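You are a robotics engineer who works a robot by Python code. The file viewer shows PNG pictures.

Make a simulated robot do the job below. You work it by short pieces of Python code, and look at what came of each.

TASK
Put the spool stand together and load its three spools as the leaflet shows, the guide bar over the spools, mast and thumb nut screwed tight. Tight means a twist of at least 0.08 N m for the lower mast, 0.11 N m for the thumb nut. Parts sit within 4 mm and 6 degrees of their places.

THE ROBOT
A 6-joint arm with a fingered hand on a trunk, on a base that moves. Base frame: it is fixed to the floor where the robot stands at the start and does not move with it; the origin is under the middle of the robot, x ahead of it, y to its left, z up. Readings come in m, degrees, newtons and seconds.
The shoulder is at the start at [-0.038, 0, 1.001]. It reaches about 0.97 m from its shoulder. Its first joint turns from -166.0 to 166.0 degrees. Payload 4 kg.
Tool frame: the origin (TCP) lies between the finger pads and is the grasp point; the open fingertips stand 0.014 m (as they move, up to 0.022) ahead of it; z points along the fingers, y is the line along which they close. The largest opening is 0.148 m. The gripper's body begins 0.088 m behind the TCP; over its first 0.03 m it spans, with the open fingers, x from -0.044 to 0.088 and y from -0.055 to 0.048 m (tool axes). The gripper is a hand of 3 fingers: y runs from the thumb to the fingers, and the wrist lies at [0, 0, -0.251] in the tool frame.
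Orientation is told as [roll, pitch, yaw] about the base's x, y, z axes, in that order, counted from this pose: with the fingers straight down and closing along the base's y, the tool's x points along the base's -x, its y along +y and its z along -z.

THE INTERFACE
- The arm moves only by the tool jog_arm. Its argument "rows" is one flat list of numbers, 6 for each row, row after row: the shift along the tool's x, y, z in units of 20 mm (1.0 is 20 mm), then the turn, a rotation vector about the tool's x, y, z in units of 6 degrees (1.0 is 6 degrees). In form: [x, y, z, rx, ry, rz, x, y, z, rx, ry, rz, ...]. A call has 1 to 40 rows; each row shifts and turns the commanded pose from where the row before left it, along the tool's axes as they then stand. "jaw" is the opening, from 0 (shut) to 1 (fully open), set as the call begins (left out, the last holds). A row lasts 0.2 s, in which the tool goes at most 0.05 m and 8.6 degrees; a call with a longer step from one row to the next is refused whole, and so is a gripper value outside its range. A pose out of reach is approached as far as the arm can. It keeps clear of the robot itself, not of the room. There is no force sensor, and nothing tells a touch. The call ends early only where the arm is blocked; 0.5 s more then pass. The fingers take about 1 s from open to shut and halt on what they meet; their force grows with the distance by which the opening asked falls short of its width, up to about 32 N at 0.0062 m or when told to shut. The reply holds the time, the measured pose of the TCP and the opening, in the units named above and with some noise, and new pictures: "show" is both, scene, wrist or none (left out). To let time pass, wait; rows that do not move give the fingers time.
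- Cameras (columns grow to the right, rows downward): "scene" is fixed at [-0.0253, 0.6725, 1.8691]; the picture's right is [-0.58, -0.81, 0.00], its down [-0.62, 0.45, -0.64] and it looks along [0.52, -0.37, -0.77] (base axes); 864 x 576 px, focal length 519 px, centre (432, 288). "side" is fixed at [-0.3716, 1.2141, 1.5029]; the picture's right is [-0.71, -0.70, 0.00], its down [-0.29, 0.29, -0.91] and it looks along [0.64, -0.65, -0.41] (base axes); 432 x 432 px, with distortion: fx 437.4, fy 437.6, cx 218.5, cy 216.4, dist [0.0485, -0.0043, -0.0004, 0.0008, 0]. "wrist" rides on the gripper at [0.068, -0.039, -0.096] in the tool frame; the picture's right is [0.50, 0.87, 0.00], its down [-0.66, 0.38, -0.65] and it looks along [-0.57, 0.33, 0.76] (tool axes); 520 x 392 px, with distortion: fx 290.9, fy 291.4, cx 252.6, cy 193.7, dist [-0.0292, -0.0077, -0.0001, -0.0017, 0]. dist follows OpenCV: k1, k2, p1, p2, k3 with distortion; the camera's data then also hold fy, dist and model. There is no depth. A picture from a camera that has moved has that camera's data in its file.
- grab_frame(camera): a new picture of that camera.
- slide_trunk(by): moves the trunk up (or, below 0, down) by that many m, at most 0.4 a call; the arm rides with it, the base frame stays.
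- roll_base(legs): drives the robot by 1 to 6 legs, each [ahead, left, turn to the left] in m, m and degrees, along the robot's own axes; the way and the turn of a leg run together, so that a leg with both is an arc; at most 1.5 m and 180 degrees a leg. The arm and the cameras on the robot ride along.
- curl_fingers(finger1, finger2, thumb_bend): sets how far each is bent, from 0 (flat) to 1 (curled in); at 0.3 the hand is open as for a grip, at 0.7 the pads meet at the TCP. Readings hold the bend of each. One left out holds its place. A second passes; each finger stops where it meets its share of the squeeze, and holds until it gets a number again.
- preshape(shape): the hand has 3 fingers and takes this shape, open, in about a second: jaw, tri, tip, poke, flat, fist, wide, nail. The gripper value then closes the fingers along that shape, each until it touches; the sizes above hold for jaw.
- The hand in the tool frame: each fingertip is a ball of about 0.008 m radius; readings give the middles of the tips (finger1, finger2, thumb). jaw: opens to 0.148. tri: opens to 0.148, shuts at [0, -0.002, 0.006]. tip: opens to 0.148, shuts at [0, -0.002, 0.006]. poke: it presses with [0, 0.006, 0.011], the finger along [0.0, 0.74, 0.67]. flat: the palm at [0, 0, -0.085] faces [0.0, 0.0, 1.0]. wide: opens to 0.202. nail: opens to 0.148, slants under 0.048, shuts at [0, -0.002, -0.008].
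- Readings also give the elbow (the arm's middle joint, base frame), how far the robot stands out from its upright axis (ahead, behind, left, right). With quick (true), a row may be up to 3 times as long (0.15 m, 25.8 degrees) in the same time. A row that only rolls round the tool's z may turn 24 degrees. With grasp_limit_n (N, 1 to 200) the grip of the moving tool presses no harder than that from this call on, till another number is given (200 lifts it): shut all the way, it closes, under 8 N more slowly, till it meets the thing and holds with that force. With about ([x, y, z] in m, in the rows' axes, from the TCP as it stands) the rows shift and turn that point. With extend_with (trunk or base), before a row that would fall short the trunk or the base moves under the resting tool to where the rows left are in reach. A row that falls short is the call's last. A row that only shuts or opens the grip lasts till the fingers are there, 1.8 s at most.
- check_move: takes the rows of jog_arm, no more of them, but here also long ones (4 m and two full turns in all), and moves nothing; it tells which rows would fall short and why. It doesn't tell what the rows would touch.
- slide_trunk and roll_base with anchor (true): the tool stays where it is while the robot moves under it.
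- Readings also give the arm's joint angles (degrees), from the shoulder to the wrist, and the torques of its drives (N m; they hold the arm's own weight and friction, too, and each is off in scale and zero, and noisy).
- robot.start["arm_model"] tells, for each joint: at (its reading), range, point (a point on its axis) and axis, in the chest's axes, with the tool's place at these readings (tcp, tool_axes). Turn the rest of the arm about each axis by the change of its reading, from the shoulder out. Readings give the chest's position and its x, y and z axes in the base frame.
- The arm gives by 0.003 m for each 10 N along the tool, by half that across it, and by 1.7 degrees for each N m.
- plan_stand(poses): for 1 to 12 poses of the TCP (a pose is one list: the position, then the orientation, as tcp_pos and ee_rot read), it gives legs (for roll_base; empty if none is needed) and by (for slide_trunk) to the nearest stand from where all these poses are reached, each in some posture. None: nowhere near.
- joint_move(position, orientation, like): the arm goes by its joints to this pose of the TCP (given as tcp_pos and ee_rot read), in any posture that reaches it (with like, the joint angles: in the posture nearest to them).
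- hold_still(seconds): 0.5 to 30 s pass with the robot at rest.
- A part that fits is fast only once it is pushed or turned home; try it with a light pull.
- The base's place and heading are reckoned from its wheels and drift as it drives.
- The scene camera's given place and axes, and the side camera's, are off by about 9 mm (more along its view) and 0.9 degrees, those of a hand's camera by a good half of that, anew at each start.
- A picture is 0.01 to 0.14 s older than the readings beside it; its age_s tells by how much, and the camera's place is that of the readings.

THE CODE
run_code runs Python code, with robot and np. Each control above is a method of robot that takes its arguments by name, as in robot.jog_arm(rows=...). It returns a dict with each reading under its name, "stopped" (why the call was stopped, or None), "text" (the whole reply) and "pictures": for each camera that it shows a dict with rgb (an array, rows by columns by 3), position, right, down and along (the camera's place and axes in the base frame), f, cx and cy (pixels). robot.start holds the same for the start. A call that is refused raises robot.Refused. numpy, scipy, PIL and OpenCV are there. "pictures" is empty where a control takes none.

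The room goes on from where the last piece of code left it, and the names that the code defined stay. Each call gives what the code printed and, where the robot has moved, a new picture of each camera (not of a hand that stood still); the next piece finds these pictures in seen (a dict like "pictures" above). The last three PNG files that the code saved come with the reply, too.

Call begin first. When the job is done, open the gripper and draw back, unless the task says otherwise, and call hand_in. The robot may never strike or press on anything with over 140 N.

Request:
begin()

```text
The code runs in /workdir/runs/start0.
t: 0.0
tcp_pos: [0.2909, -0.187, 1.068]
ee_rot: [0.0, -0.1, 0.0]
opening: 0.1479
shape: jaw
bend: [0.3, 0.3, 0.3]
fingertips: [[0.0707, 0.0405, 0.0063], [-0.071, 0.0408, 0.0058], [0.0002, -0.0822, 0.0057]]
joint angles: [35.8, -10.0, 0.0, 106.2, 6.8, 74.7, -127.1]
joint torques: [0.61, -8.27, 0.26, -7.78, -0.01, 0.01, -0.06]
elbow: [0.0137, 0.0147, 1.3725]
trunk travel left (down, up): [-0.15, 0.167]
robot x, y, heading: [0.002, 0.0007, 0.3]
stands out: [0.373, 0.316, 0.344, 0.278]
chest position: [-0.0668, 0.0004, 1.0065]
chest axes: [[0.9806, 0.0, -0.196], [0.0, 1.0, 0.0], [0.196, 0.0, 0.9806]]
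at 0 s; pictures: scene, wrist, side
```

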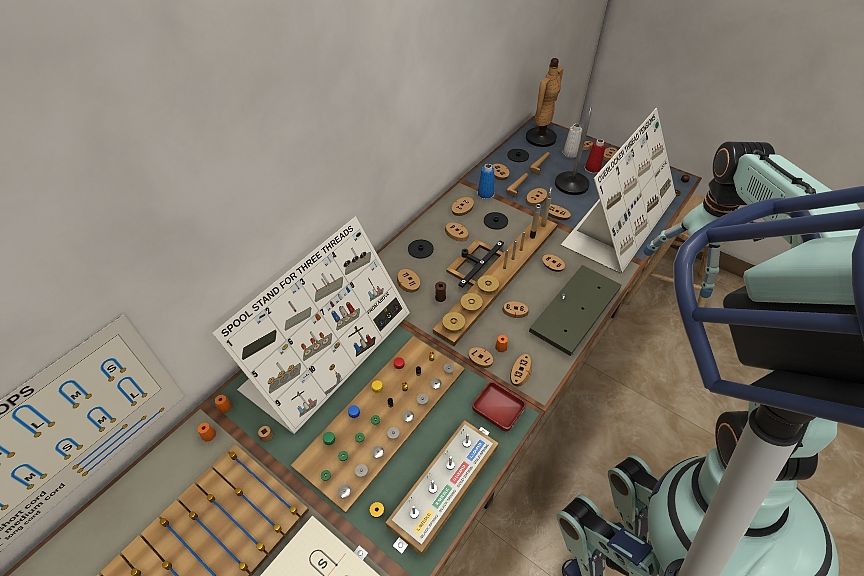

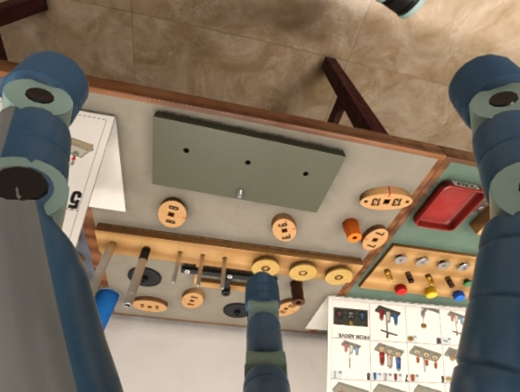

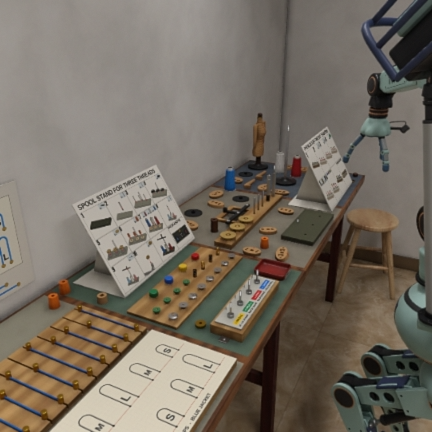

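```python
import numpy as np, cv2, json
from PIL import Image
print({k:(v if k!='pictures' else None) for k,v in robot.start.items()})
for k,p in robot.start['pictures'].items():
    print(k,{a:(b if a!='rgb' else b.shape) for a,b in p.items()})
s=robot.start['pictures']['scene']['rgb']
Image.fromarray(s[200:440,200:420]).resize((1100,1200),Image.LANCZOS).save('a.png')
Image.fromarray(s[40:400,380:720]).resize((1190,1260),Image.LANCZOS).save('b.png')
import os; print(os.listdir('.'))
```

```text
{'stopped': None, 'text': 't: 0.0\ntcp_pos: [0.2909, -0.187, 1.068]\nee_rot: [0.0, -0.1, 0.0]\nopening: 0.1479\nshape: jaw\nbend: [0.3, 0.3, 0.3]\nfingertips: [[0.0707, 0.0405, 0.0063], [-0.071, 0.0408, 0.0058], [0.0002, -0.0822, 0.0057]]\njoint angles: [35.8, -10.0, 0.0, 106.2, 6.8, 74.7, -127.1]\njoint torques: [0.61, -8.27, 0.26, -7.78, -0.01, 0.01, -0.06]\nelbow: [0.0137, 0.0147, 1.3725]\ntrunk travel left (down, up): [-0.15, 0.167]\nrobot x, y, heading: [0.002, 0.0007, 0.3]\nstands out: [0.373, 0.316, 0.344, 0.278]\nchest position: [-0.0668, 0.0004, 1.0065]\nchest axes: [[0.9806, 0.0, -0.196], [0.0, 1.0, 0.0], [0.196, 0.0, 0.9806]]', 't': 0.0, 'tcp_pos': [0.2909, -0.187, 1.068], 'ee_rot': [0.0, -0.1, 0.0], 'opening': 0.1479, 'shape': 'jaw', 'bend': [0.3, 0.3, 0.3], 'fingertips': [[0.0707, 0.0405, 0.0063], [-0.071, 0.0408, 0.0058], [0.0002, -0.0822, 0.0057]], 'joint angles': [35.8, -10.0, 0.0, 106.2, 6.8, 74.7, -127.1], 'joint torques': [0.61, -8.27, 0.26, -7.78, -0.01, 0.01, -0.06], 'elbow': [0.0137, 0.0147, 1.3725], 'trunk travel left (down, up)': [-0.15, 0.167], 'robot x, y, heading': [0.002, 0.0007, 0.3], 'stands out': [0.373, 0.316, 0.344, 0.278], 'chest position': [-0.0668, 0.0004, 1.0065], 'chest axes': [[0.9806, 0.0, -0.196], [0.0, 1.0, 0.0], [0.196, 0.0, 0.9806]], 'pictures':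 None, 'arm_model': {'at': [35.82, -10.02, 0.0, 106.16, 6.83, 74.75, -127.1], 'range': [[-164.0, 164.0], [-84.0, 118.0], [0.0, 0.0], [2.0, 147.0], [-164.0, 164.0], [-115.0, 115.0], [-172.0, 172.0]], 'point': [[0.03, 0.0, -0.1675], [0.03, 0.0, 0.0], [0.0142, 0.0114, 0.1106], [0.0075, 0.0162, 0.3753], [0.1, -0.0505, 0.4013], [0.2894, -0.1873, 0.3762], [0.3032, -0.1873, 0.3075]], 'axis': [[0.0, 0.0, -1.0], [0.5853, 0.8108, 0.0], [0.0, 0.0, 0.0], [0.5853, 0.8108, 0.0], [0.8062, -0.5819, -0.1069], [0.5914, 0.7976, 0.1183], [0.1962, 0.0, -0.9806]], 'slides': [False, False, False, False, False, False, False], 'tcp': [0.3386, -0.1873, 0.1303], 'tool_axes': [[-0.9806, 0.0, -0.1962], [0.0, 1.0, -0.0001], [0.1962, 0.0, -0.9806]]}}
scene {'position': array([-0.0253,  0.6725,  1.8691]), 'right': array([-0.5839, -0.8119,  0.    ]), 'down': array([-0.6227,  0.4478, -0.6417]), 'along': array([ 0.521 , -0.3747, -0.767 ]), 'f': 519.1, 'cx': 432.0, 'cy': 288.0, 'age_s': 0.074, 'rgb': (576, 864, 3)}
wrist {'position': array([ 0.2226, -0.2276,  1.1646]), 'right': array([-4.994e-01,  8.664e-01, -4.000e-04]), 'down': array([0.6551, 0.3779, 0.6543]), 'along': array([ 0.5671,  0.3265, -0.7563]), 'f': 290.9, 'cx': 252.6, 'cy': 193.7, 'fy': 291.4, 'dist': array([-0.0292, -0.0077, -0.0001, -0.0017,  0.    ]), 'model': 'radial', 'age_s': 0.036, 'rgb': (392, 520, 3)}
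side {'position': array([-0.3716,  1.2141,  1.5029]), 'right': array([-0.7106, -0.7035,  0.    ]), 'down': array([-0.2864,  0.2893, -0.9134]), 'along': array([ 0.6426, -0.6491, -0.4071]), 'f': 437.4, 'cx': 218.5, 'cy': 216.4, 'fy': 437.6, 'dist': array([ 0.0485, -0.0043, -0.0004,  0.0008,  0.    ]), 'model': 'radial', 'age_s': 0.082, 'rgb': (432, 432, 3)}
['now.json', '.link', '.new', 'a.png', '.mark', '.shown', 'printed.txt', 'pics', 'b.png']
at 0 s; pictures: a.png, b.png
```

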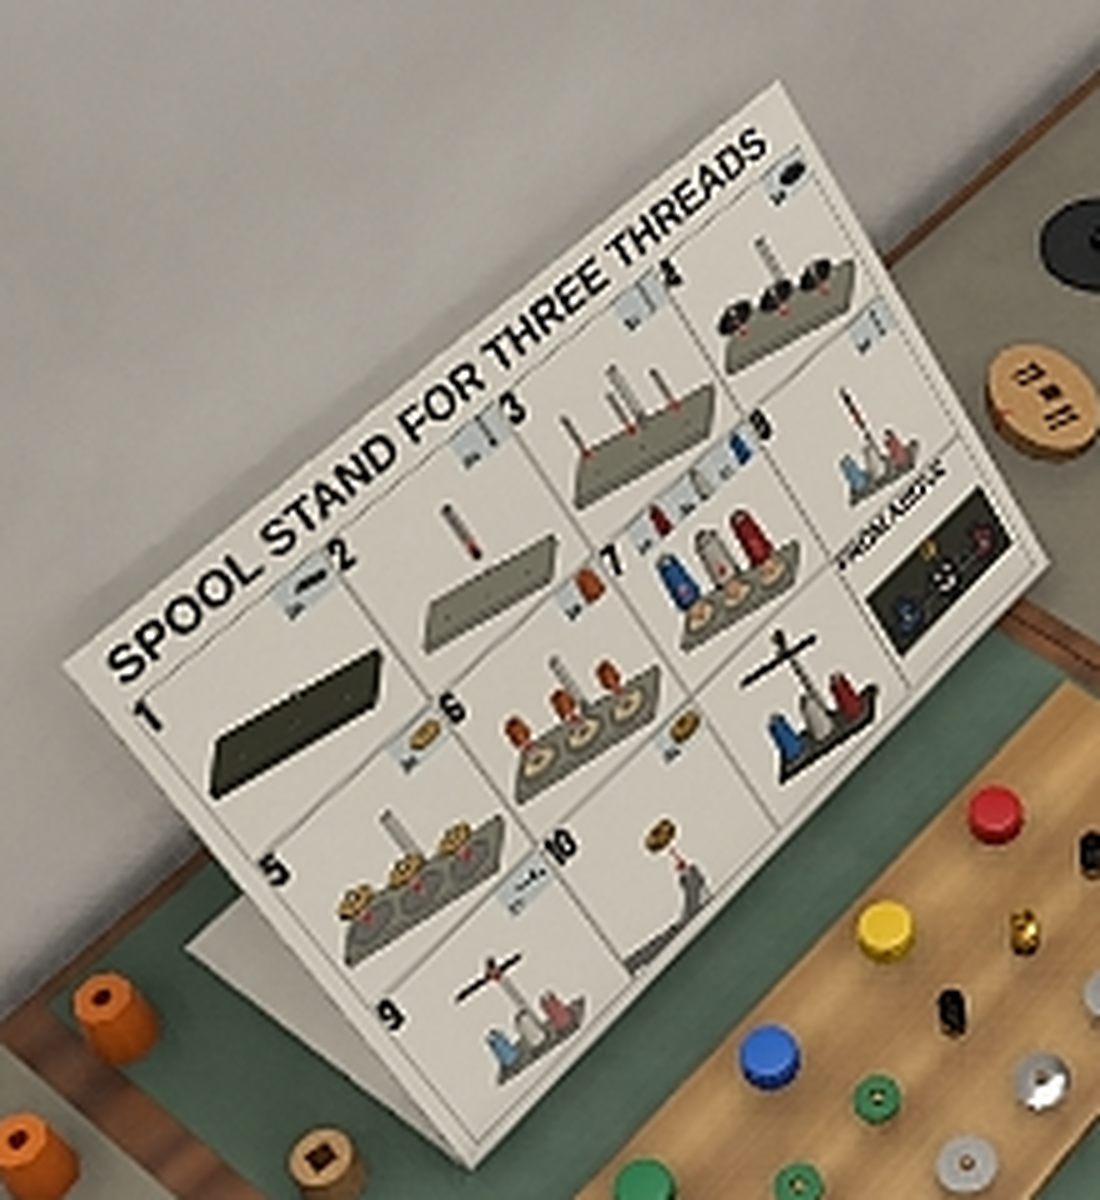

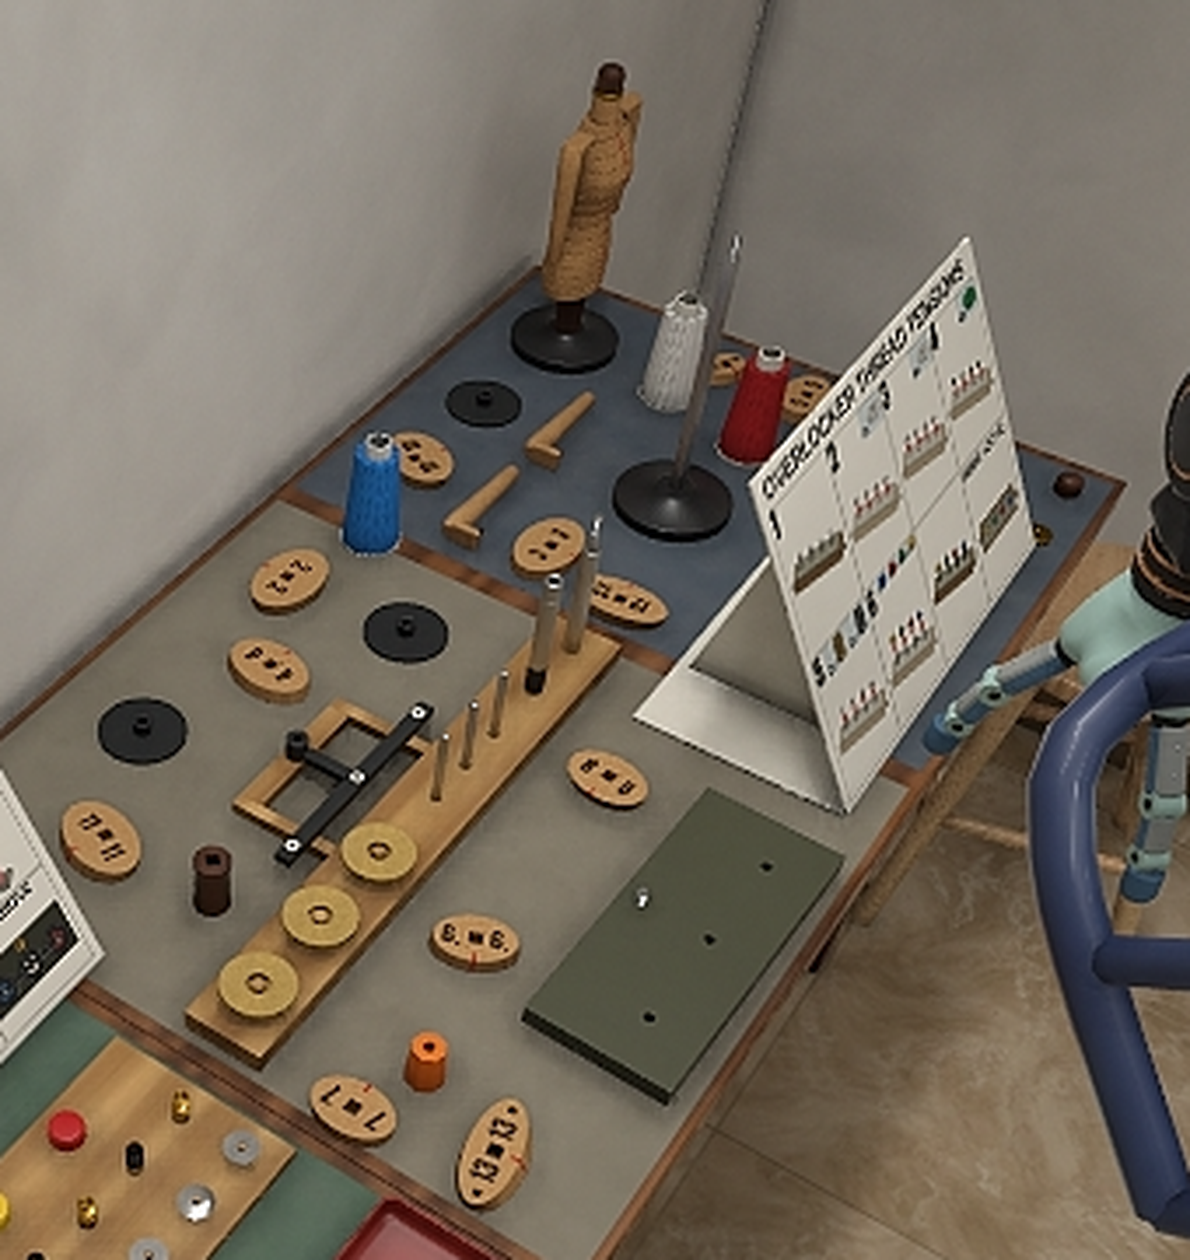

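```python
from scipy.spatial.transform import Rotation as Rot
np.set_printoptions(precision=4,suppress=True,linewidth=150)
def KD(p):
    K=np.array([[p['f'],0,p['cx']],[0,p.get('fy',p['f']),p['cy']],[0,0,1.]])
    d=np.array(p.get('dist',np.zeros(5)),float)
    return K,d
def camR(p):
    R=np.array([p['right'],p['down'],p['along']]).T
    u,s,vt=np.linalg.svd(R); return u@vt
def ray(p,uv):
    K,d=KD(p)
    n=cv2.undistortPoints(np.array([[uv]],float),K,d)[0,0]
    v=camR(p)@np.array([n[0],n[1],1.]); return np.array(p['position'],float),v/np.linalg.norm(v)
def onz(p,uv,z):
    o,v=ray(p,uv); return o+v*(z-o[2])/v[2]
def proj(p,X):
    K,d=KD(p); X=np.atleast_2d(np.array(X,float))
    Xc=(X-p['position'])@camR(p)
    uv,_=cv2.projectPoints(Xc,np.zeros(3),np.zeros(3),K,d); return uv[:,0].squeeze()
def tri(obs):
    A=np.zeros((3,3));b=np.zeros(3);rs=[]
    for p,uv in obs:
        o,v=ray(p,uv);M=np.eye(3)-np.outer(v,v);A+=M;b+=M@o;rs.append((o,M))
    X=np.linalg.solve(A,b)
    return X,np.array([np.linalg.norm(M@(X-o)) for o,M in rs])
P0=robot.start['pictures']
sc,wr,sd=P0['scene'],P0['wrist'],P0['side']
def b2s(u,v): return (380+u/3.5-.5,40+v/3.5-.5)
for n,a,b in [('holeL',b2s(649,1017),(305,173)),('holeM',b2s(709,939),(248,162)),('holeR',b2s(766,866),(186,150)),('orange',b2s(428,1047),(354,237)),('felt',b2s(258,984),(339,274))]:
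    print(n,tri([(sc,a),(wr,b)]))
```

```text
holeL (array([ 0.3971, -0.0322,  0.8183]), array([0.0099, 0.0099]))
holeM (array([ 0.4192, -0.1154,  0.823 ]), array([0.0098, 0.0098]))
holeR (array([ 0.4403, -0.1979,  0.8287]), array([0.0097, 0.0097]))
orange (array([0.4613, 0.1182, 0.8304]), array([0.008, 0.008]))
felt (array([0.5718, 0.1792, 0.8244]), array([0.004, 0.004]))
at 0 s; pictures: none, as the robot has not moved
```

```python
def ortho(p,z,xr,yr,res=0.001,grid=0.1,label=True):
    # image up = +x, image left = +y
    xs=np.arange(xr[1],xr[0],-res); ys=np.arange(yr[1],yr[0],-res)
    X,Y=np.meshgrid(xs,ys,indexing='ij')
    Pw=np.stack([X,Y,np.full_like(X,z)],-1).reshape(-1,3)
    Xc=(Pw-p['position'])@camR(p)
    K,d=KD(p)
    x=Xc[:,0]/Xc[:,2];y=Xc[:,1]/Xc[:,2];r2=x*x+y*y
    rad=1+d[0]*r2+d[1]*r2*r2
    xd=x*rad+2*d[2]*x*y+d[3]*(r2+2*x*x); yd=y*rad+d[2]*(r2+2*y*y)+2*d[3]*x*y
    u=K[0,0]*xd+K[0,2];v=K[1,1]*yd+K[1,2]
    bad=(Xc[:,2]<=0)|(r2>2.0);u[bad]=-100
    im=cv2.remap(np.ascontiguousarray(p['rgb']),u.reshape(X.shape).astype('f4'),v.reshape(X.shape).astype('f4'),cv2.INTER_CUBIC)
    if grid:
        ov=im.copy()
        for gx in np.arange(np.ceil(xr[0]/grid),np.floor(xr[1]/grid)+1)*grid:
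            r=int(round((xr[1]-gx)/res)); cv2.line(ov,(0,r),(im.shape[1],r),(0,255,255),1)
            if label: cv2.putText(im,'%.3g'%gx,(2,r-2),0,0.45,(255,255,0),1);cv2.putText(ov,'%.3g'%gx,(2,r-2),0,0.45,(255,255,0),1)
        for gy in np.arange(np.ceil(yr[0]/grid),np.floor(yr[1]/grid)+1)*grid:
            c=int(round((yr[1]-gy)/res)); cv2.line(ov,(c,0),(c,im.shape[0]),(0,255,255),1)
            if label: cv2.putText(im,'%.3g'%gy,(c+2,14),0,0.45,(255,255,0),1);cv2.putText(ov,'%.3g'%gy,(c+2,14),0,0.45,(255,255,0),1)
        im=cv2.addWeighted(im,0.7,ov,0.3,0)
    return im
def save(im,name,s=1):
    I=Image.fromarray(im)
    if s!=1: I=I.resize((int(I.width*s),int(I.height*s)),Image.LANCZOS)
    I.save(name)
save(ortho(sc,0.80,(0.1,1.25),(-0.95,0.95),0.00125),'a.png')
```

```text
at 0 s; pictures: a.png
```

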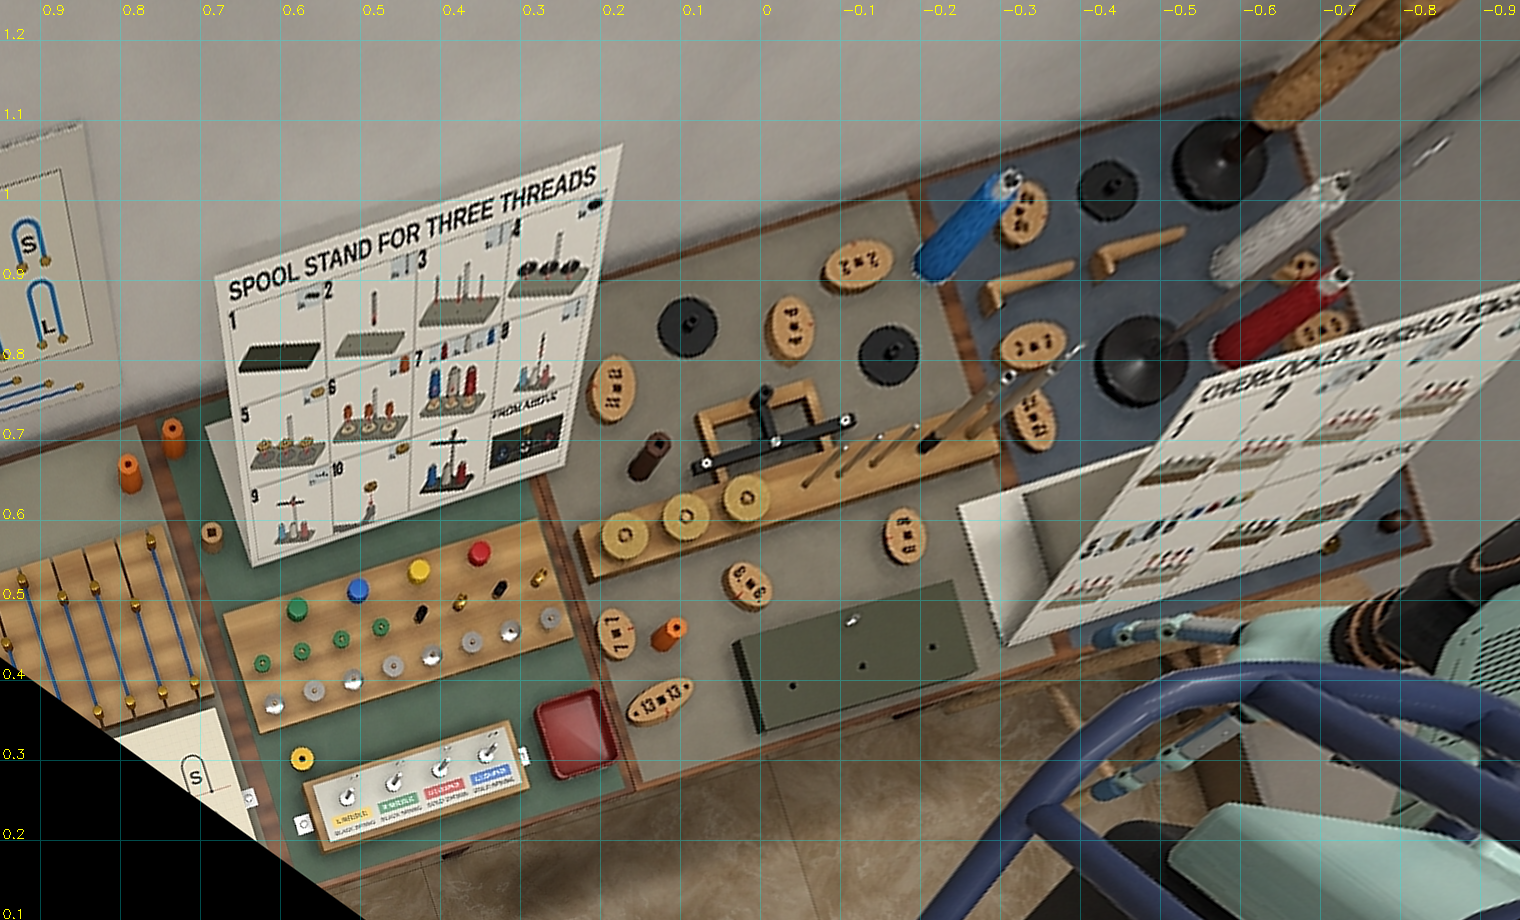

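```python
R0=np.diag([-1.,1,-1])
def rpy2R(r): return Rot.from_euler('xyz',r,degrees=True).as_matrix()@R0
def R2rpy(R): return Rot.from_matrix(R@R0.T).as_euler('xyz',degrees=True)
def Rz(a): return Rot.from_euler('z',a,degrees=True).as_matrix()
def Rax(ax,a): ax=np.array(ax,float); return Rot.from_rotvec(ax/np.linalg.norm(ax)*np.radians(a)).as_matrix()
class S: pass
st=S(); st.r=robot.start; st.log=[]
def upd(r):
    st.r=r; st.p=np.array(r['tcp_pos'],float); st.R=rpy2R(r['ee_rot']); st.q=np.array(r['joint angles'])
    st.log.append({k:v for k,v in r.items() if k not in('pictures','text')})
    return r
upd(robot.start); st.cp=st.p.copy(); st.cR=st.R.copy()
def sync(): st.cp=st.p.copy(); st.cR=st.R.copy()
def mkrows(p0,Ra,wps,step=0.03,astep=7.0):
    rows=[];p=p0.copy();R=Ra.copy()
    for (p1,R1) in wps:
        p1=np.array(p1,float)
        rv=Rot.from_matrix(R.T@R1).as_rotvec()
        n=max(1,int(np.ceil(max(np.linalg.norm(p1-p)/step,np.degrees(np.linalg.norm(rv))/astep)-1e-6)))
        dp=(p1-p)/n; dR=Rot.from_rotvec(rv/n).as_matrix()
        for i in range(n):
            rows.append(list(R.T@dp/0.02)+list(np.degrees(rv/n)/6)); R=R@dR; p=p+dp
    return rows
def applyrows(p,R,rows):
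    for r in rows:
        p=p+R@(np.array(r[:3])*0.02); R=R@Rot.from_rotvec(np.radians(np.array(r[3:])*6)).as_matrix()
    return p,R
def flat(rows): return [float(x) for r in rows for x in r]
def status():
    r=st.r
    print('t',r['t'],'p',st.p,'rpy',r['ee_rot'],'err mm',np.round((st.p-st.cp)*1000,1),'deg',np.round(np.degrees(Rot.from_matrix(st.R@st.cR.T).as_rotvec()),2),'open',r['opening'],'q',r['joint angles'],'stop',r['stopped'])
def chk(wps,step=0.03,astep=7):
    rows=mkrows(st.cp,st.cR,wps,step,astep)
    if len(rows)>40: rows=mkrows(st.cp,st.cR,wps,1,90)
    return robot.check_move(rows=flat(rows))
camoff=np.array([0.068,-0.039,-0.096])
Rtc=rpy2R(robot.start['ee_rot']).T@camR(wr); print(Rtc, rpy2R(robot.start['ee_rot']).T@(wr['position']-st.p))
def look(cpos,target,roll=0,up=(0,0,1)):
    a=np.array(target,float)-cpos;a/=np.linalg.norm(a)
    d=np.array(up,float)-a*(a@np.array(up,float)); d/=np.linalg.norm(d)
    r=np.cross(d,a); Rc=np.array([r,d,a]).T@Rz(roll)
    R=Rc@Rtc.T
    return np.array(cpos)-R@camoff,R
p,R=look(np.array([0.33,0.33,1.15]),[0.66,0.44,0.95]);print(p,R2rpy(R))
print(chk([(st.p+[0,0,0.08],st.R),(p,R)]))
```

```text
[[ 0.4994 -0.6562 -0.5657]
 [ 0.8664  0.3779  0.3265]
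 [-0.0005 -0.6531  0.7572]] [ 0.0681 -0.0406 -0.0967]
[0.4304 0.3632 1.0853] [  9.91   -16.6727 -12.9841]
{'stopped': None, 'text': 'every row is in reach\nfingertips at the last pose, as now bent (base frame): [[0.372, 0.419, 1.066], [0.505, 0.388, 1.106], [0.417, 0.284, 1.066]]', 'every row is in reach': '', 'fingertips at the last pose, as now bent (base frame)': [[0.372, 0.419, 1.066], [0.505, 0.388, 1.106], [0.417, 0.284, 1.066]], 'pictures': {}}
at 0 s; pictures: scene, wrist, side
```

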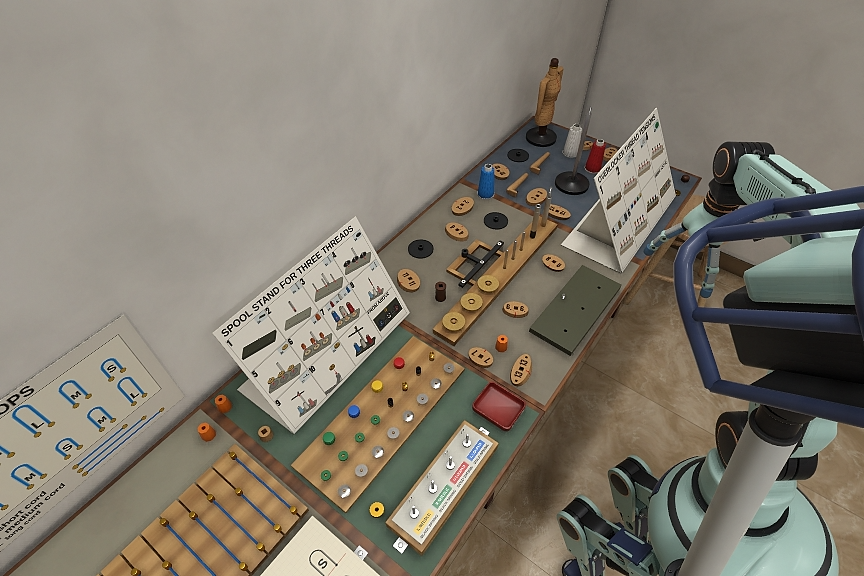

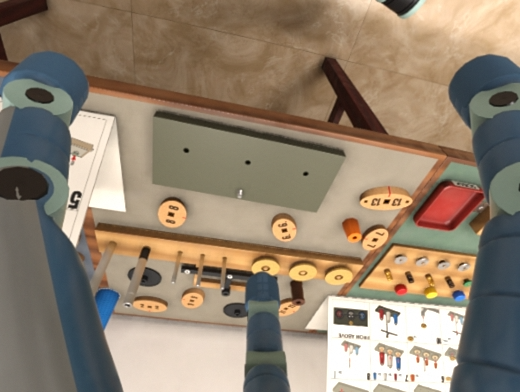

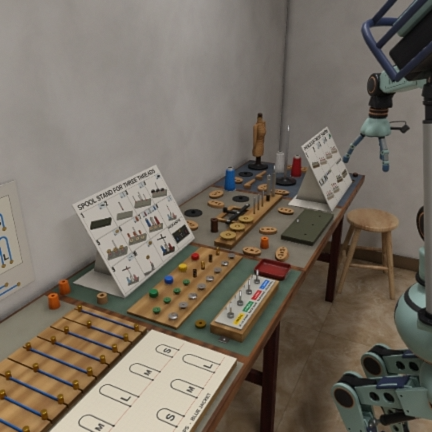

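```python
def go(wps,step=0.03,astep=7.0,jaw=None,show='none',quiet=False,**kw):
    if isinstance(wps,tuple): wps=[wps]
    rows=mkrows(st.cp,st.cR,wps,step,astep)
    return dorows(rows,jaw,show,quiet,**kw)
def dorows(rows,jaw=None,show='none',quiet=False,**kw):
    for i in range(0,len(rows),40):
        ch=rows[i:i+40]
        a=dict(rows=flat(ch),show=show,**kw)
        if jaw is not None: a['jaw']=jaw
        r=upd(robot.jog_arm(**a))
        st.cp,st.cR=applyrows(st.cp,st.cR,ch)
        if r['stopped']:
            print('STOPPED:',r['stopped']); status(); sync(); raise RuntimeError('stopped')
    if not quiet: status()
    return r
shots={}
def grab(name=None,cam='wrist'):
    r=robot.grab_frame(camera=cam); p=r['pictures'][cam]
    if 'tcp_pos' in r: upd(r)
    p['tp']=st.p.copy();p['tR']=st.R.copy()
    if name: shots[name]=p
    return p
go([(st.p+[0,0,0.08],st.R),(p,R)])
r=robot.grab_frame(camera='wrist');print(r.keys(), r['text'])
w=grab('L0'); save(w['rgb'][::-1,::-1].copy(),'a.png',2.5)
print(st.R.T@(w['position']-st.p))
```

```text
t 5.1 p [0.4288 0.3627 1.0858] rpy [9.6, -16.7, -12.9] err mm [-1.6 -0.5  0.5] deg [-0.3   0.04 -0.  ] open 0.1479 q [-46.8, 12.6, 0.0, 78.0, -18.7, 65.3, -28.1] stop None
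dict_keys(['stopped', 'text', 'taken', 'pictures']) taken
[ 0.066  -0.0387 -0.0965]
at 5 s; pictures: scene, wrist, side, a.png
```

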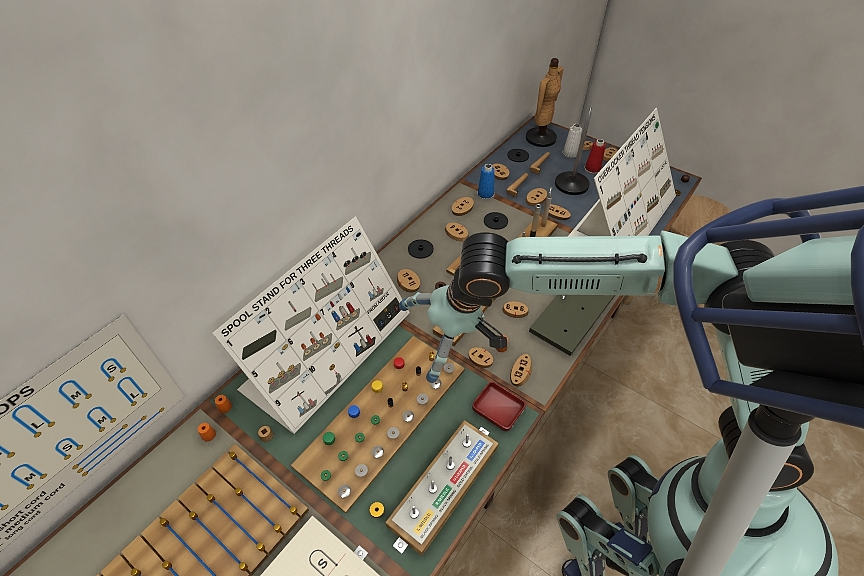

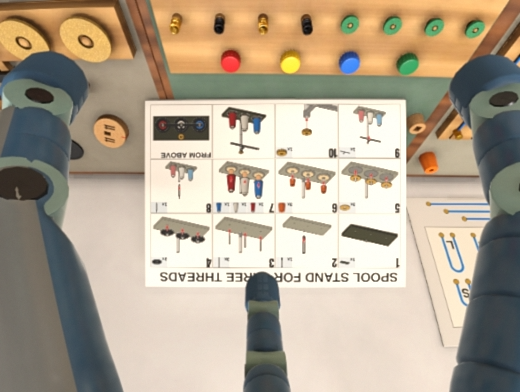

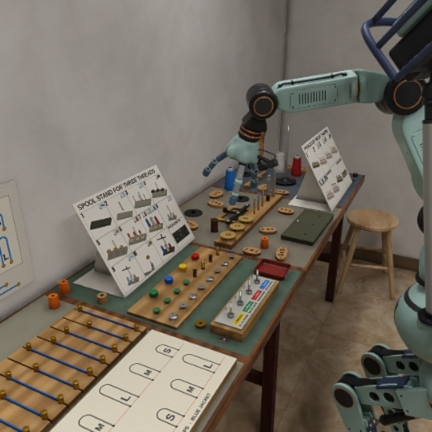

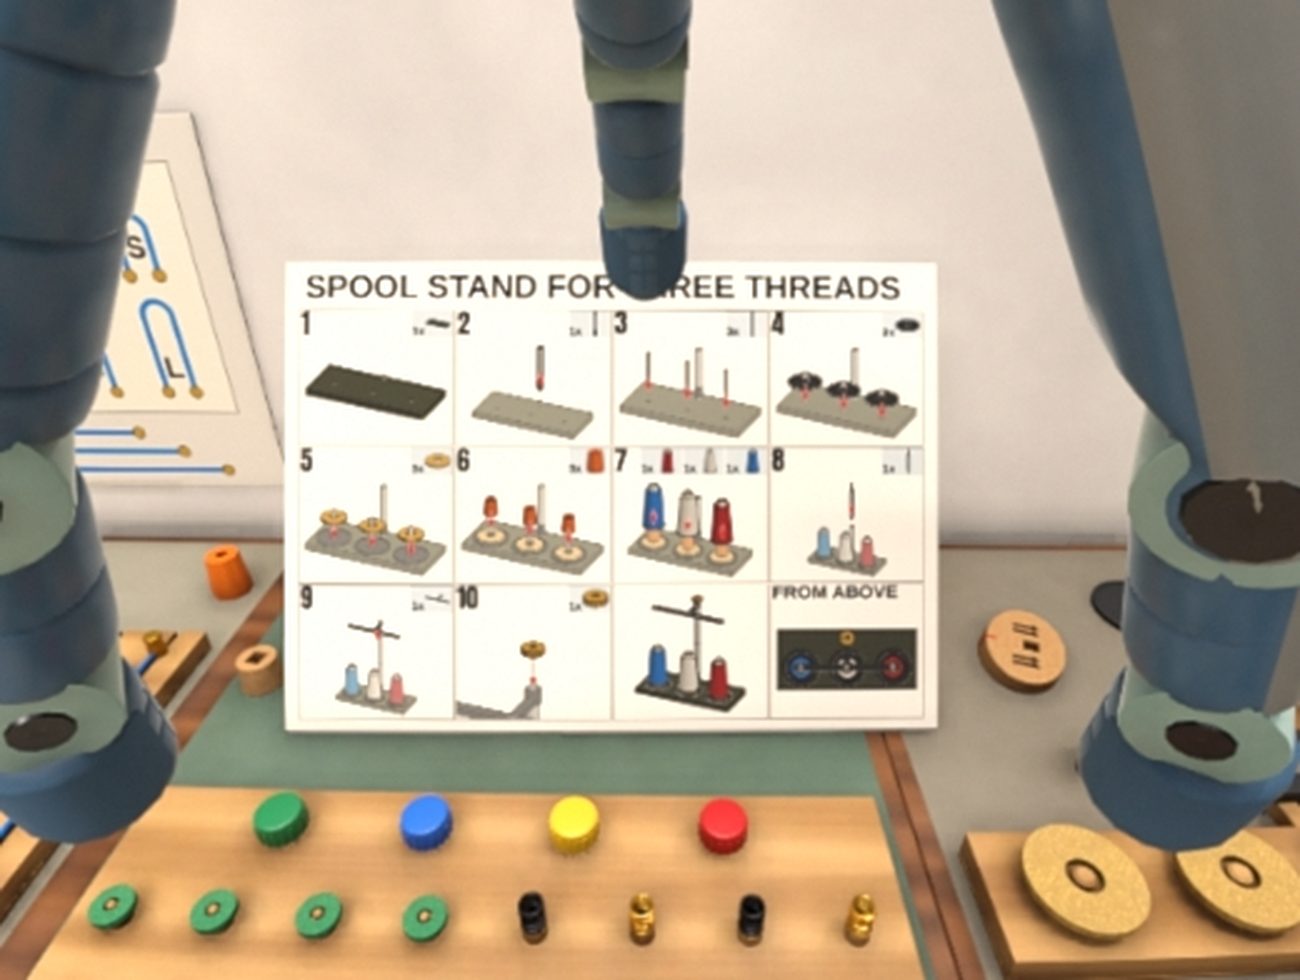

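```python
def f2w(u,v,s=2.5): return (519-((u+.5)/s-.5),391-((v+.5)/s-.5))
Lc=[]
for a,b in [((212.5,333),(286,263)),((356,216),(937,264)),((410,313),(938,727)),((294.5,434),(285,730))]:
    X,e=tri([(sc,a),(w,f2w(*b))]);Lc.append(X);print(X,e)
for i in range(4):
    x=grab();print(x['position'],x['right'],x['along'],x['age_s'])
for i in range(4):
    r=upd(robot.hold_still(seconds=0.5));x=grab();print(r['tcp_pos'],r['ee_rot'],r['joint angles'],r['joint torques'],r['robot x, y, heading'],r['chest position'],x['position'])
```

```text
[0.6757 0.6809 1.0583] [0.0023 0.0023]
[0.7924 0.3064 1.0629] [0.0108 0.0108]
[0.6149 0.2783 0.8746] [0.0032 0.0032]
[0.5354 0.6346 0.819 ] [0.0054 0.0054]
[0.3302 0.3296 1.1518] [-0.3149  0.9492 -0.0038] [ 0.8229  0.271  -0.4993] 0.053
[0.3302 0.3296 1.1518] [-0.3149  0.9492 -0.0038] [ 0.8229  0.271  -0.4993] 0.053
[0.3302 0.3296 1.1518] [-0.3149  0.9492 -0.0038] [ 0.8229  0.271  -0.4993] 0.053
[0.3302 0.3296 1.1518] [-0.3149  0.9492 -0.0038] [ 0.8229  0.271  -0.4993] 0.053
[0.4286, 0.3622, 1.0859] [9.7, -16.7, -12.9] [-46.7, 12.4, 0.0, 78.2, -18.6, 65.1, -28.2] [-1.86, -15.75, 0.06, -7.67, -0.1, -0.3, -0.05] [0.002, 0.0007, 0.3] [-0.0669, 0.0003, 1.0065] [0.3291 0.3281 1.1516]
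[0.4286, 0.3622, 1.0859] [9.7, -16.7, -12.9] [-46.7, 12.4, 0.0, 78.2, -18.6, 65.1, -28.2] [-2.01, -15.69, -0.01, -8.11, -0.17, -0.26, -0.05] [0.002, 0.0007, 0.3] [-0.0668, 0.0004, 1.0065] [0.3291 0.3281 1.1516]
[0.4286, 0.3622, 1.0858] [9.7, -16.7, -12.9] [-46.7, 12.4, 0.0, 78.2, -18.6, 65.1, -28.2] [-2.17, -15.36, 0.31, -8.17, -0.18, -0.26, -0.05] [0.002, 0.0007, 0.3] [-0.0668, 0.0004, 1.0065] [0.3291 0.3281 1.1516]
[0.4286, 0.3622, 1.0858] [9.7, -16.7, -12.9] [-46.7, 12.4, 0.0, 78.2, -18.6, 65.1, -28.2] [-1.73, -15.43, 0.39, -8.22, -0.19, -0.21, -0.02] [0.002, 0.0007, 0.3] [-0.0668, 0.0004, 1.0065] [0.3291 0.3281 1.1516]
at 7 s; pictures: scene, wrist, side
```

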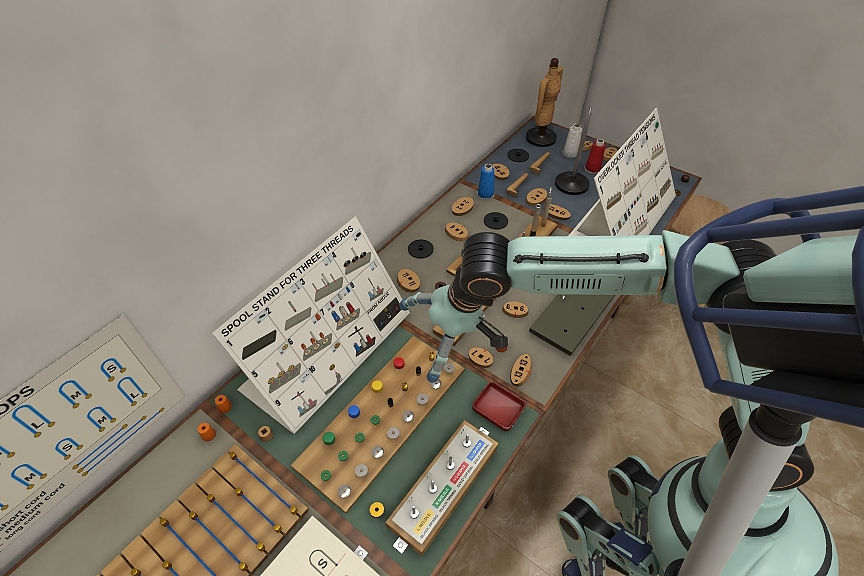

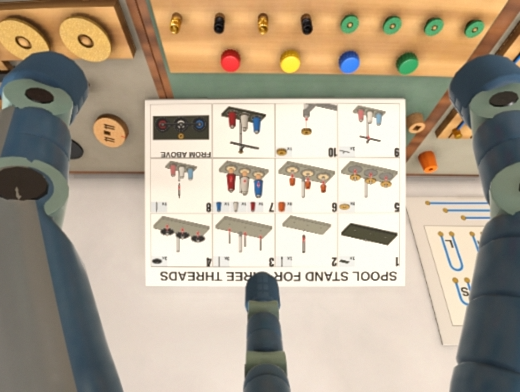

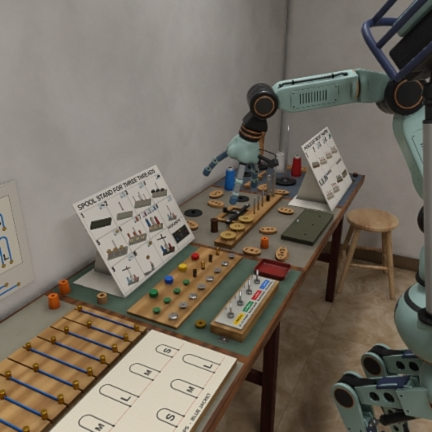

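```python
TL,TR,BL=np.array([0.676,0.681,1.058]),np.array([0.788,0.306,1.06]),np.array([0.537,0.635,0.815])
nL=np.cross(BL-TL,TR-TL);nL/=np.linalg.norm(nL);print(nL)
def Lp(a,b): return TL+a*(TR-TL)+b*(BL-TL)
ims=[]
for nm,a,b in [('L1',0.7,0.45),('L2',0.7,0.75),('L3',0.35,0.75),('L4',0.35,0.45)]:
    t=Lp(a,b); p,R=look(t+nL*0.25,t)
    try:
        go((p,R))
    except RuntimeError: break
    x=grab(nm); ims.append(x['rgb'][::-1,::-1][90:340,70:440].copy())
save(np.vstack([ims[0],ims[3]]),'a.png',3);save(np.vstack([ims[1],ims[2]]),'b.png',3)
```

```text
[-0.8216 -0.2426  0.5159]
t 8.8 p [0.5859 0.3642 1.0126] rpy [9.1, -15.4, -14.7] err mm [-0.8 -2.3  0.4] deg [-0.1   0.32  0.04] open 0.1479 q [-35.0, 38.1, 0.0, 44.7, -12.3, 71.1, -40.9] stop None
t 9.9 p [0.5455 0.3508 0.9415] rpy [9.2, -15.7, -14.5] err mm [ 0.5 -1.9  2.2] deg [-0.08  0.    0.27] open 0.1479 q [-35.5, 30.3, 0.0, 71.0, -15.1, 52.9, -35.3] stop None
t 11.4 p [0.5048 0.484  0.9379] rpy [9.1, -15.5, -14.6] err mm [-1.   0.  -0.7] deg [-0.12  0.22  0.14] open 0.1479 q [-47.5, 42.4, 0.0, 51.8, -19.2, 63.5, -24.4] stop None
t 12.4 p [0.5357 0.4922 0.9937] rpy [9.2, -15.5, -14.7] err mm [-11.8  -5.6 -17.8] deg [-0.03  0.2   0.07] open 0.1479 q [-46.6, 58.3, 0.0, 10.9, -16.7, 86.8, -33.2] stop None
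at 12 s; pictures: scene, wrist, side, a.png, b.png
```

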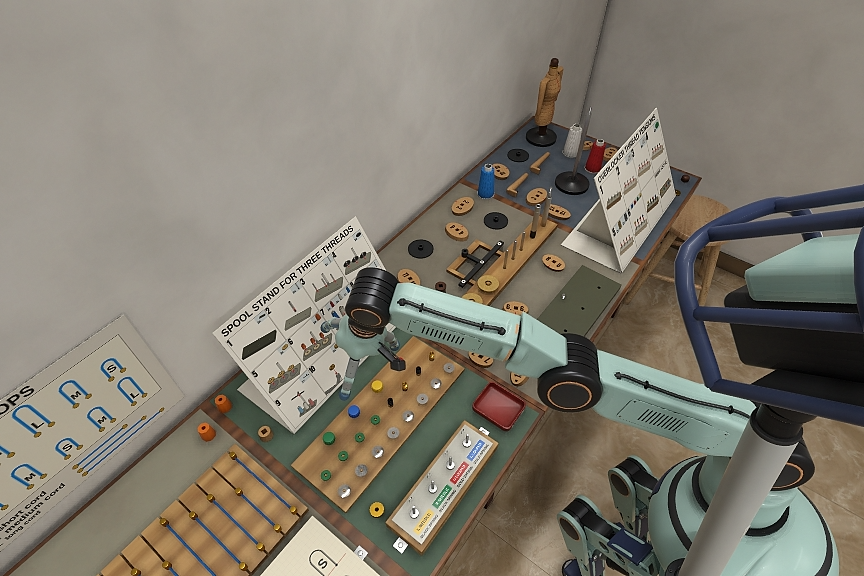

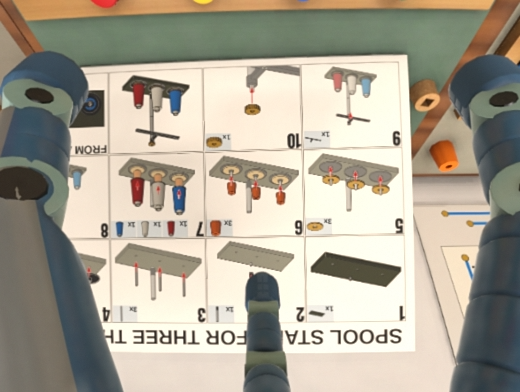

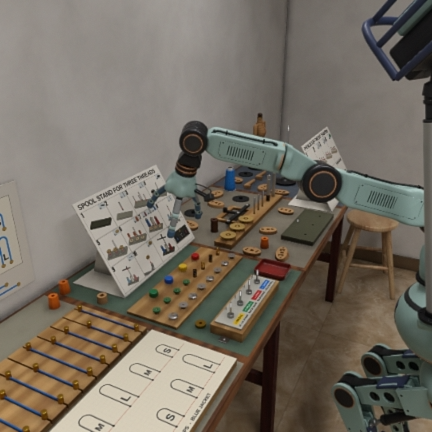

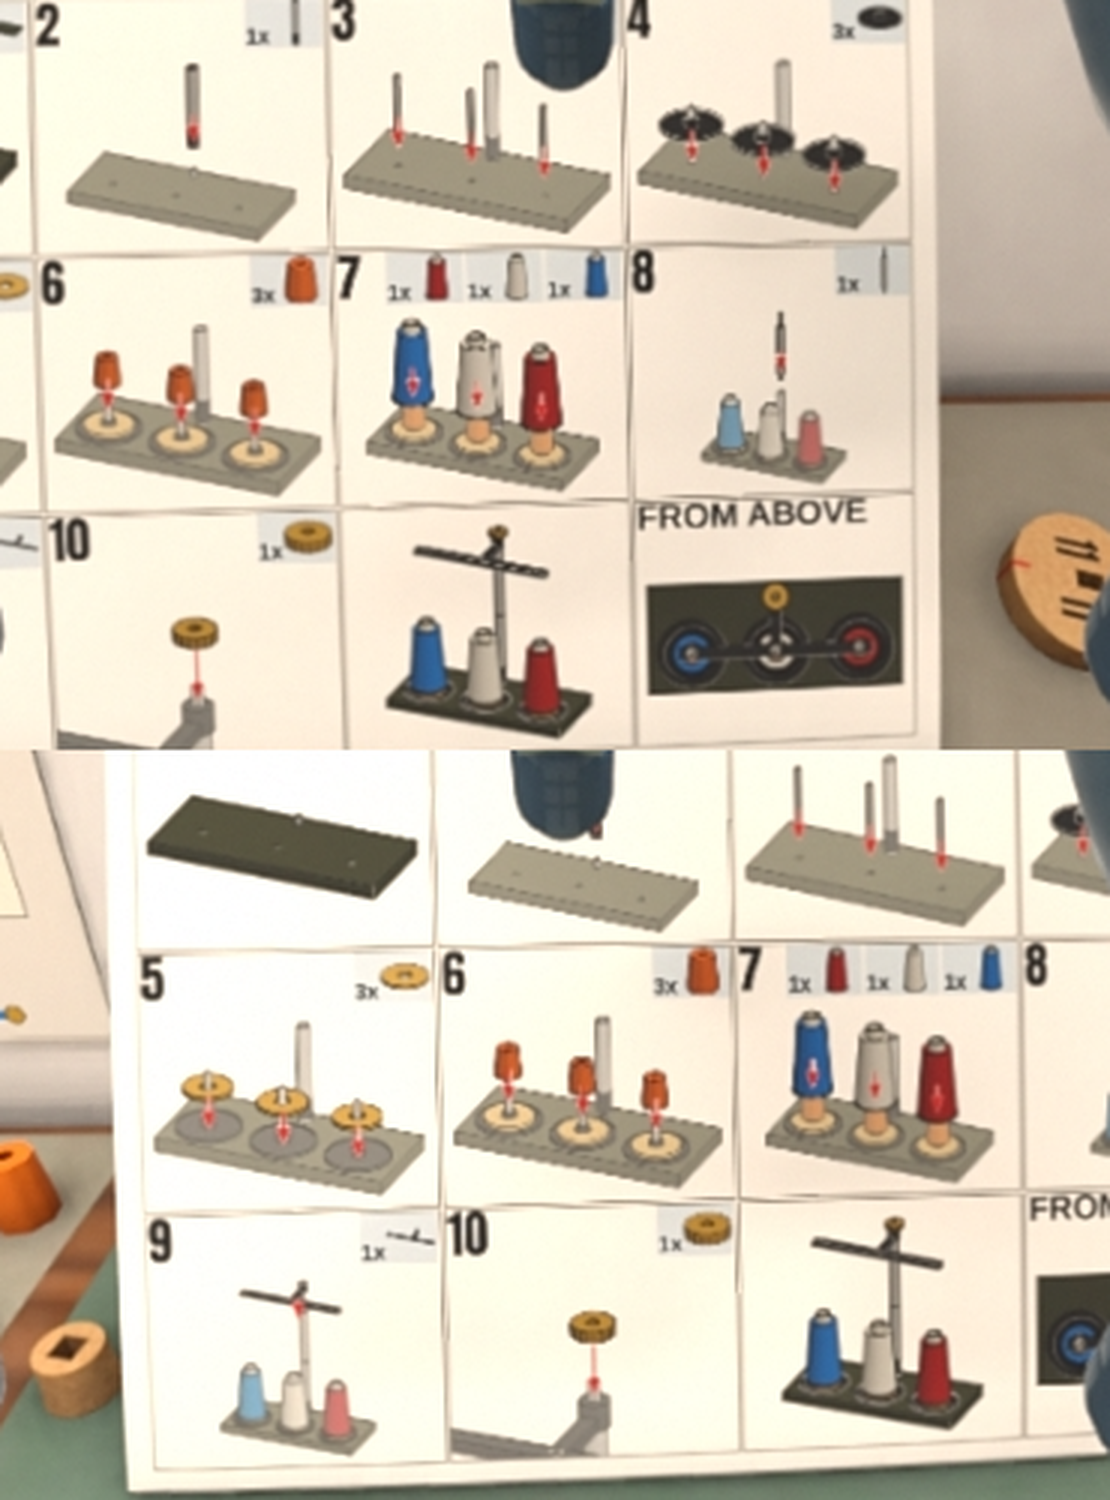

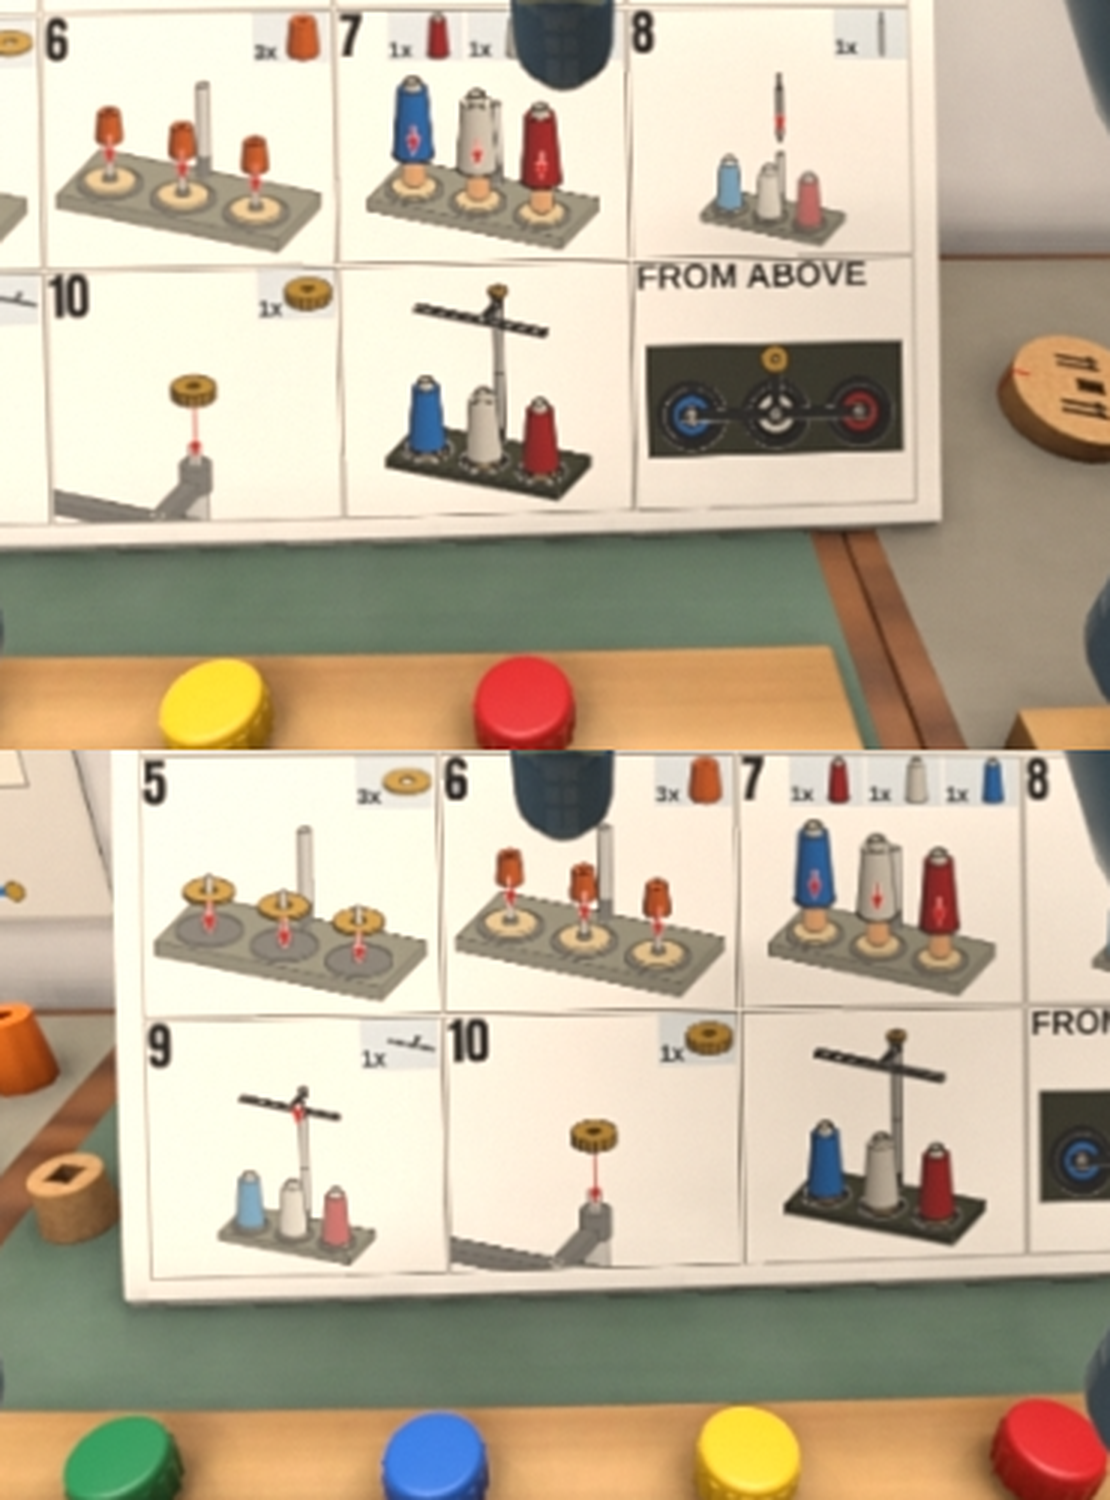

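```python
print(st.r['text'])
AM=robot.start['arm_model']
def fk_chest(q):
    T=np.eye(4);pts=[]
    for i in range(7):
        ax=np.array(AM['axis'][i]);pt=np.array(AM['point'][i])
        pts.append(T[:3,:3]@pt+T[:3,3])
        if np.linalg.norm(ax)<.5: continue
        R=Rax(ax,q[i]-AM['at'][i]);A=np.eye(4);A[:3,:3]=R;A[:3,3]=pt-R@pt;T=T@A
    return T[:3,:3]@np.array(AM['tcp'])+T[:3,3],T[:3,:3]@np.array(AM['tool_axes']).T,np.array(pts)
def fk(q,r=None):
    r=r or st.r
    C=np.array(r['chest axes']).T;c=np.array(r['chest position'])
    p,R,pts=fk_chest(q); return C@p+c,C@R,pts@C.T+c
for l in st.log:
    p,R,pts=fk(l['joint angles'],l); print(np.round((p-l['tcp_pos'])*1000,1),np.round(R2rpy(R)-l['ee_rot'],2),l['chest position'],l['chest axes'][0])
old=st.cp.copy();sync()
go((st.p+np.array([-0.1,-0.1,0.06]),st.R))
```

```text
t: 12.4
tcp_pos: [0.5357, 0.4922, 0.9937]
ee_rot: [9.2, -15.5, -14.7]
opening: 0.1479
shape: jaw
bend: [0.3, 0.3, 0.3]
fingertips: [[0.0707, 0.0405, 0.0063], [-0.071, 0.0408, 0.0058], [0.0002, -0.0822, 0.0057]]
joint angles: [-46.6, 58.3, 0.0, 10.9, -16.7, 86.8, -33.2]
joint torques: [-4.11, -24.52, 0.26, -6.93, -0.26, -0.36, 0.0]
elbow: [0.22, 0.2472, 1.1163]
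out of reach, approached as far as the arm can: row 3 (row 3: the arm is stretched; short by 0.021 m and 0.0 degrees)
joints allow a turn about the tool's z of: [200.0, -140.0]
trunk travel left (down, up): [-0.15, 0.167]
robot x, y, heading: [0.002, 0.0007, 0.3]
stands out: [0.625, 0.316, 0.563, 0.26]
chest position: [-0.067, -0.0008, 1.0085]
chest axes: [[0.9807, 0.0001, -0.1953], [0.0, 1.0, 0.0002], [0.1953, -0.0002, 0.9807]]
[-0.1  0.  -0.5] [-0.02  0.11  0.02] [-0.0668, 0.0004, 1.0065] [0.9806, 0.0, -0.196]
[ 1.   1.2 -0.4] [-0.05  0.01  0.03] [-0.0668, 0.0004, 1.0065] [0.9806, 0.0, -0.196]
[1.2 0.9 0.1] [ 0.04 -0.02 -0.01] [-0.0669, 0.0003, 1.0065] [0.9806, 0.0, -0.196]
[1.3 1.  0.1] [ 0.03 -0.02 -0.01] [-0.0668, 0.0004, 1.0065] [0.9806, 0.0, -0.196]
[1.3 1.  0.2] [ 0.03 -0.02 -0.01] [-0.0668, 0.0004, 1.0065] [0.9806, 0.0, -0.196]
[1.3 1.  0.2] [ 0.03 -0.02 -0.01] [-0.0668, 0.0004, 1.0065] [0.9806, 0.0, -0.196]
[ 0.2  1.3 -1.5] [-0.1   0.03  0.16] [-0.0669, 0.0004, 1.0065] [0.9806, 0.0, -0.196]
[-0.8  1.2 -1.4] [-0.03 -0.01 -0.11] [-0.0668, 0.0004, 1.0065] [0.9806, 0.0, -0.196]
[-0.5  0.4 -0.7] [-0.17 -0.01  0.  ] [-0.0668, 0.0004, 1.0065] [0.9806, 0.0, -0.1961]
[ 1.1 -0.1  0.2] [ 0.01 -0.13  0.08] [-0.067, -0.0008, 1.0085] [0.9807, 0.0001, -0.1953]
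t 14.3 p [0.4341 0.3939 1.0542] rpy [9.2, -15.6, -14.7] err mm [-1.6  1.7  0.5] deg [-0.03 -0.1  -0.  ] open 0.1479 q [-48.2, 18.0, 0.0, 75.4, -19.4, 64.2, -24.0] stop None
at 14 s; pictures: scene, wrist, side
```

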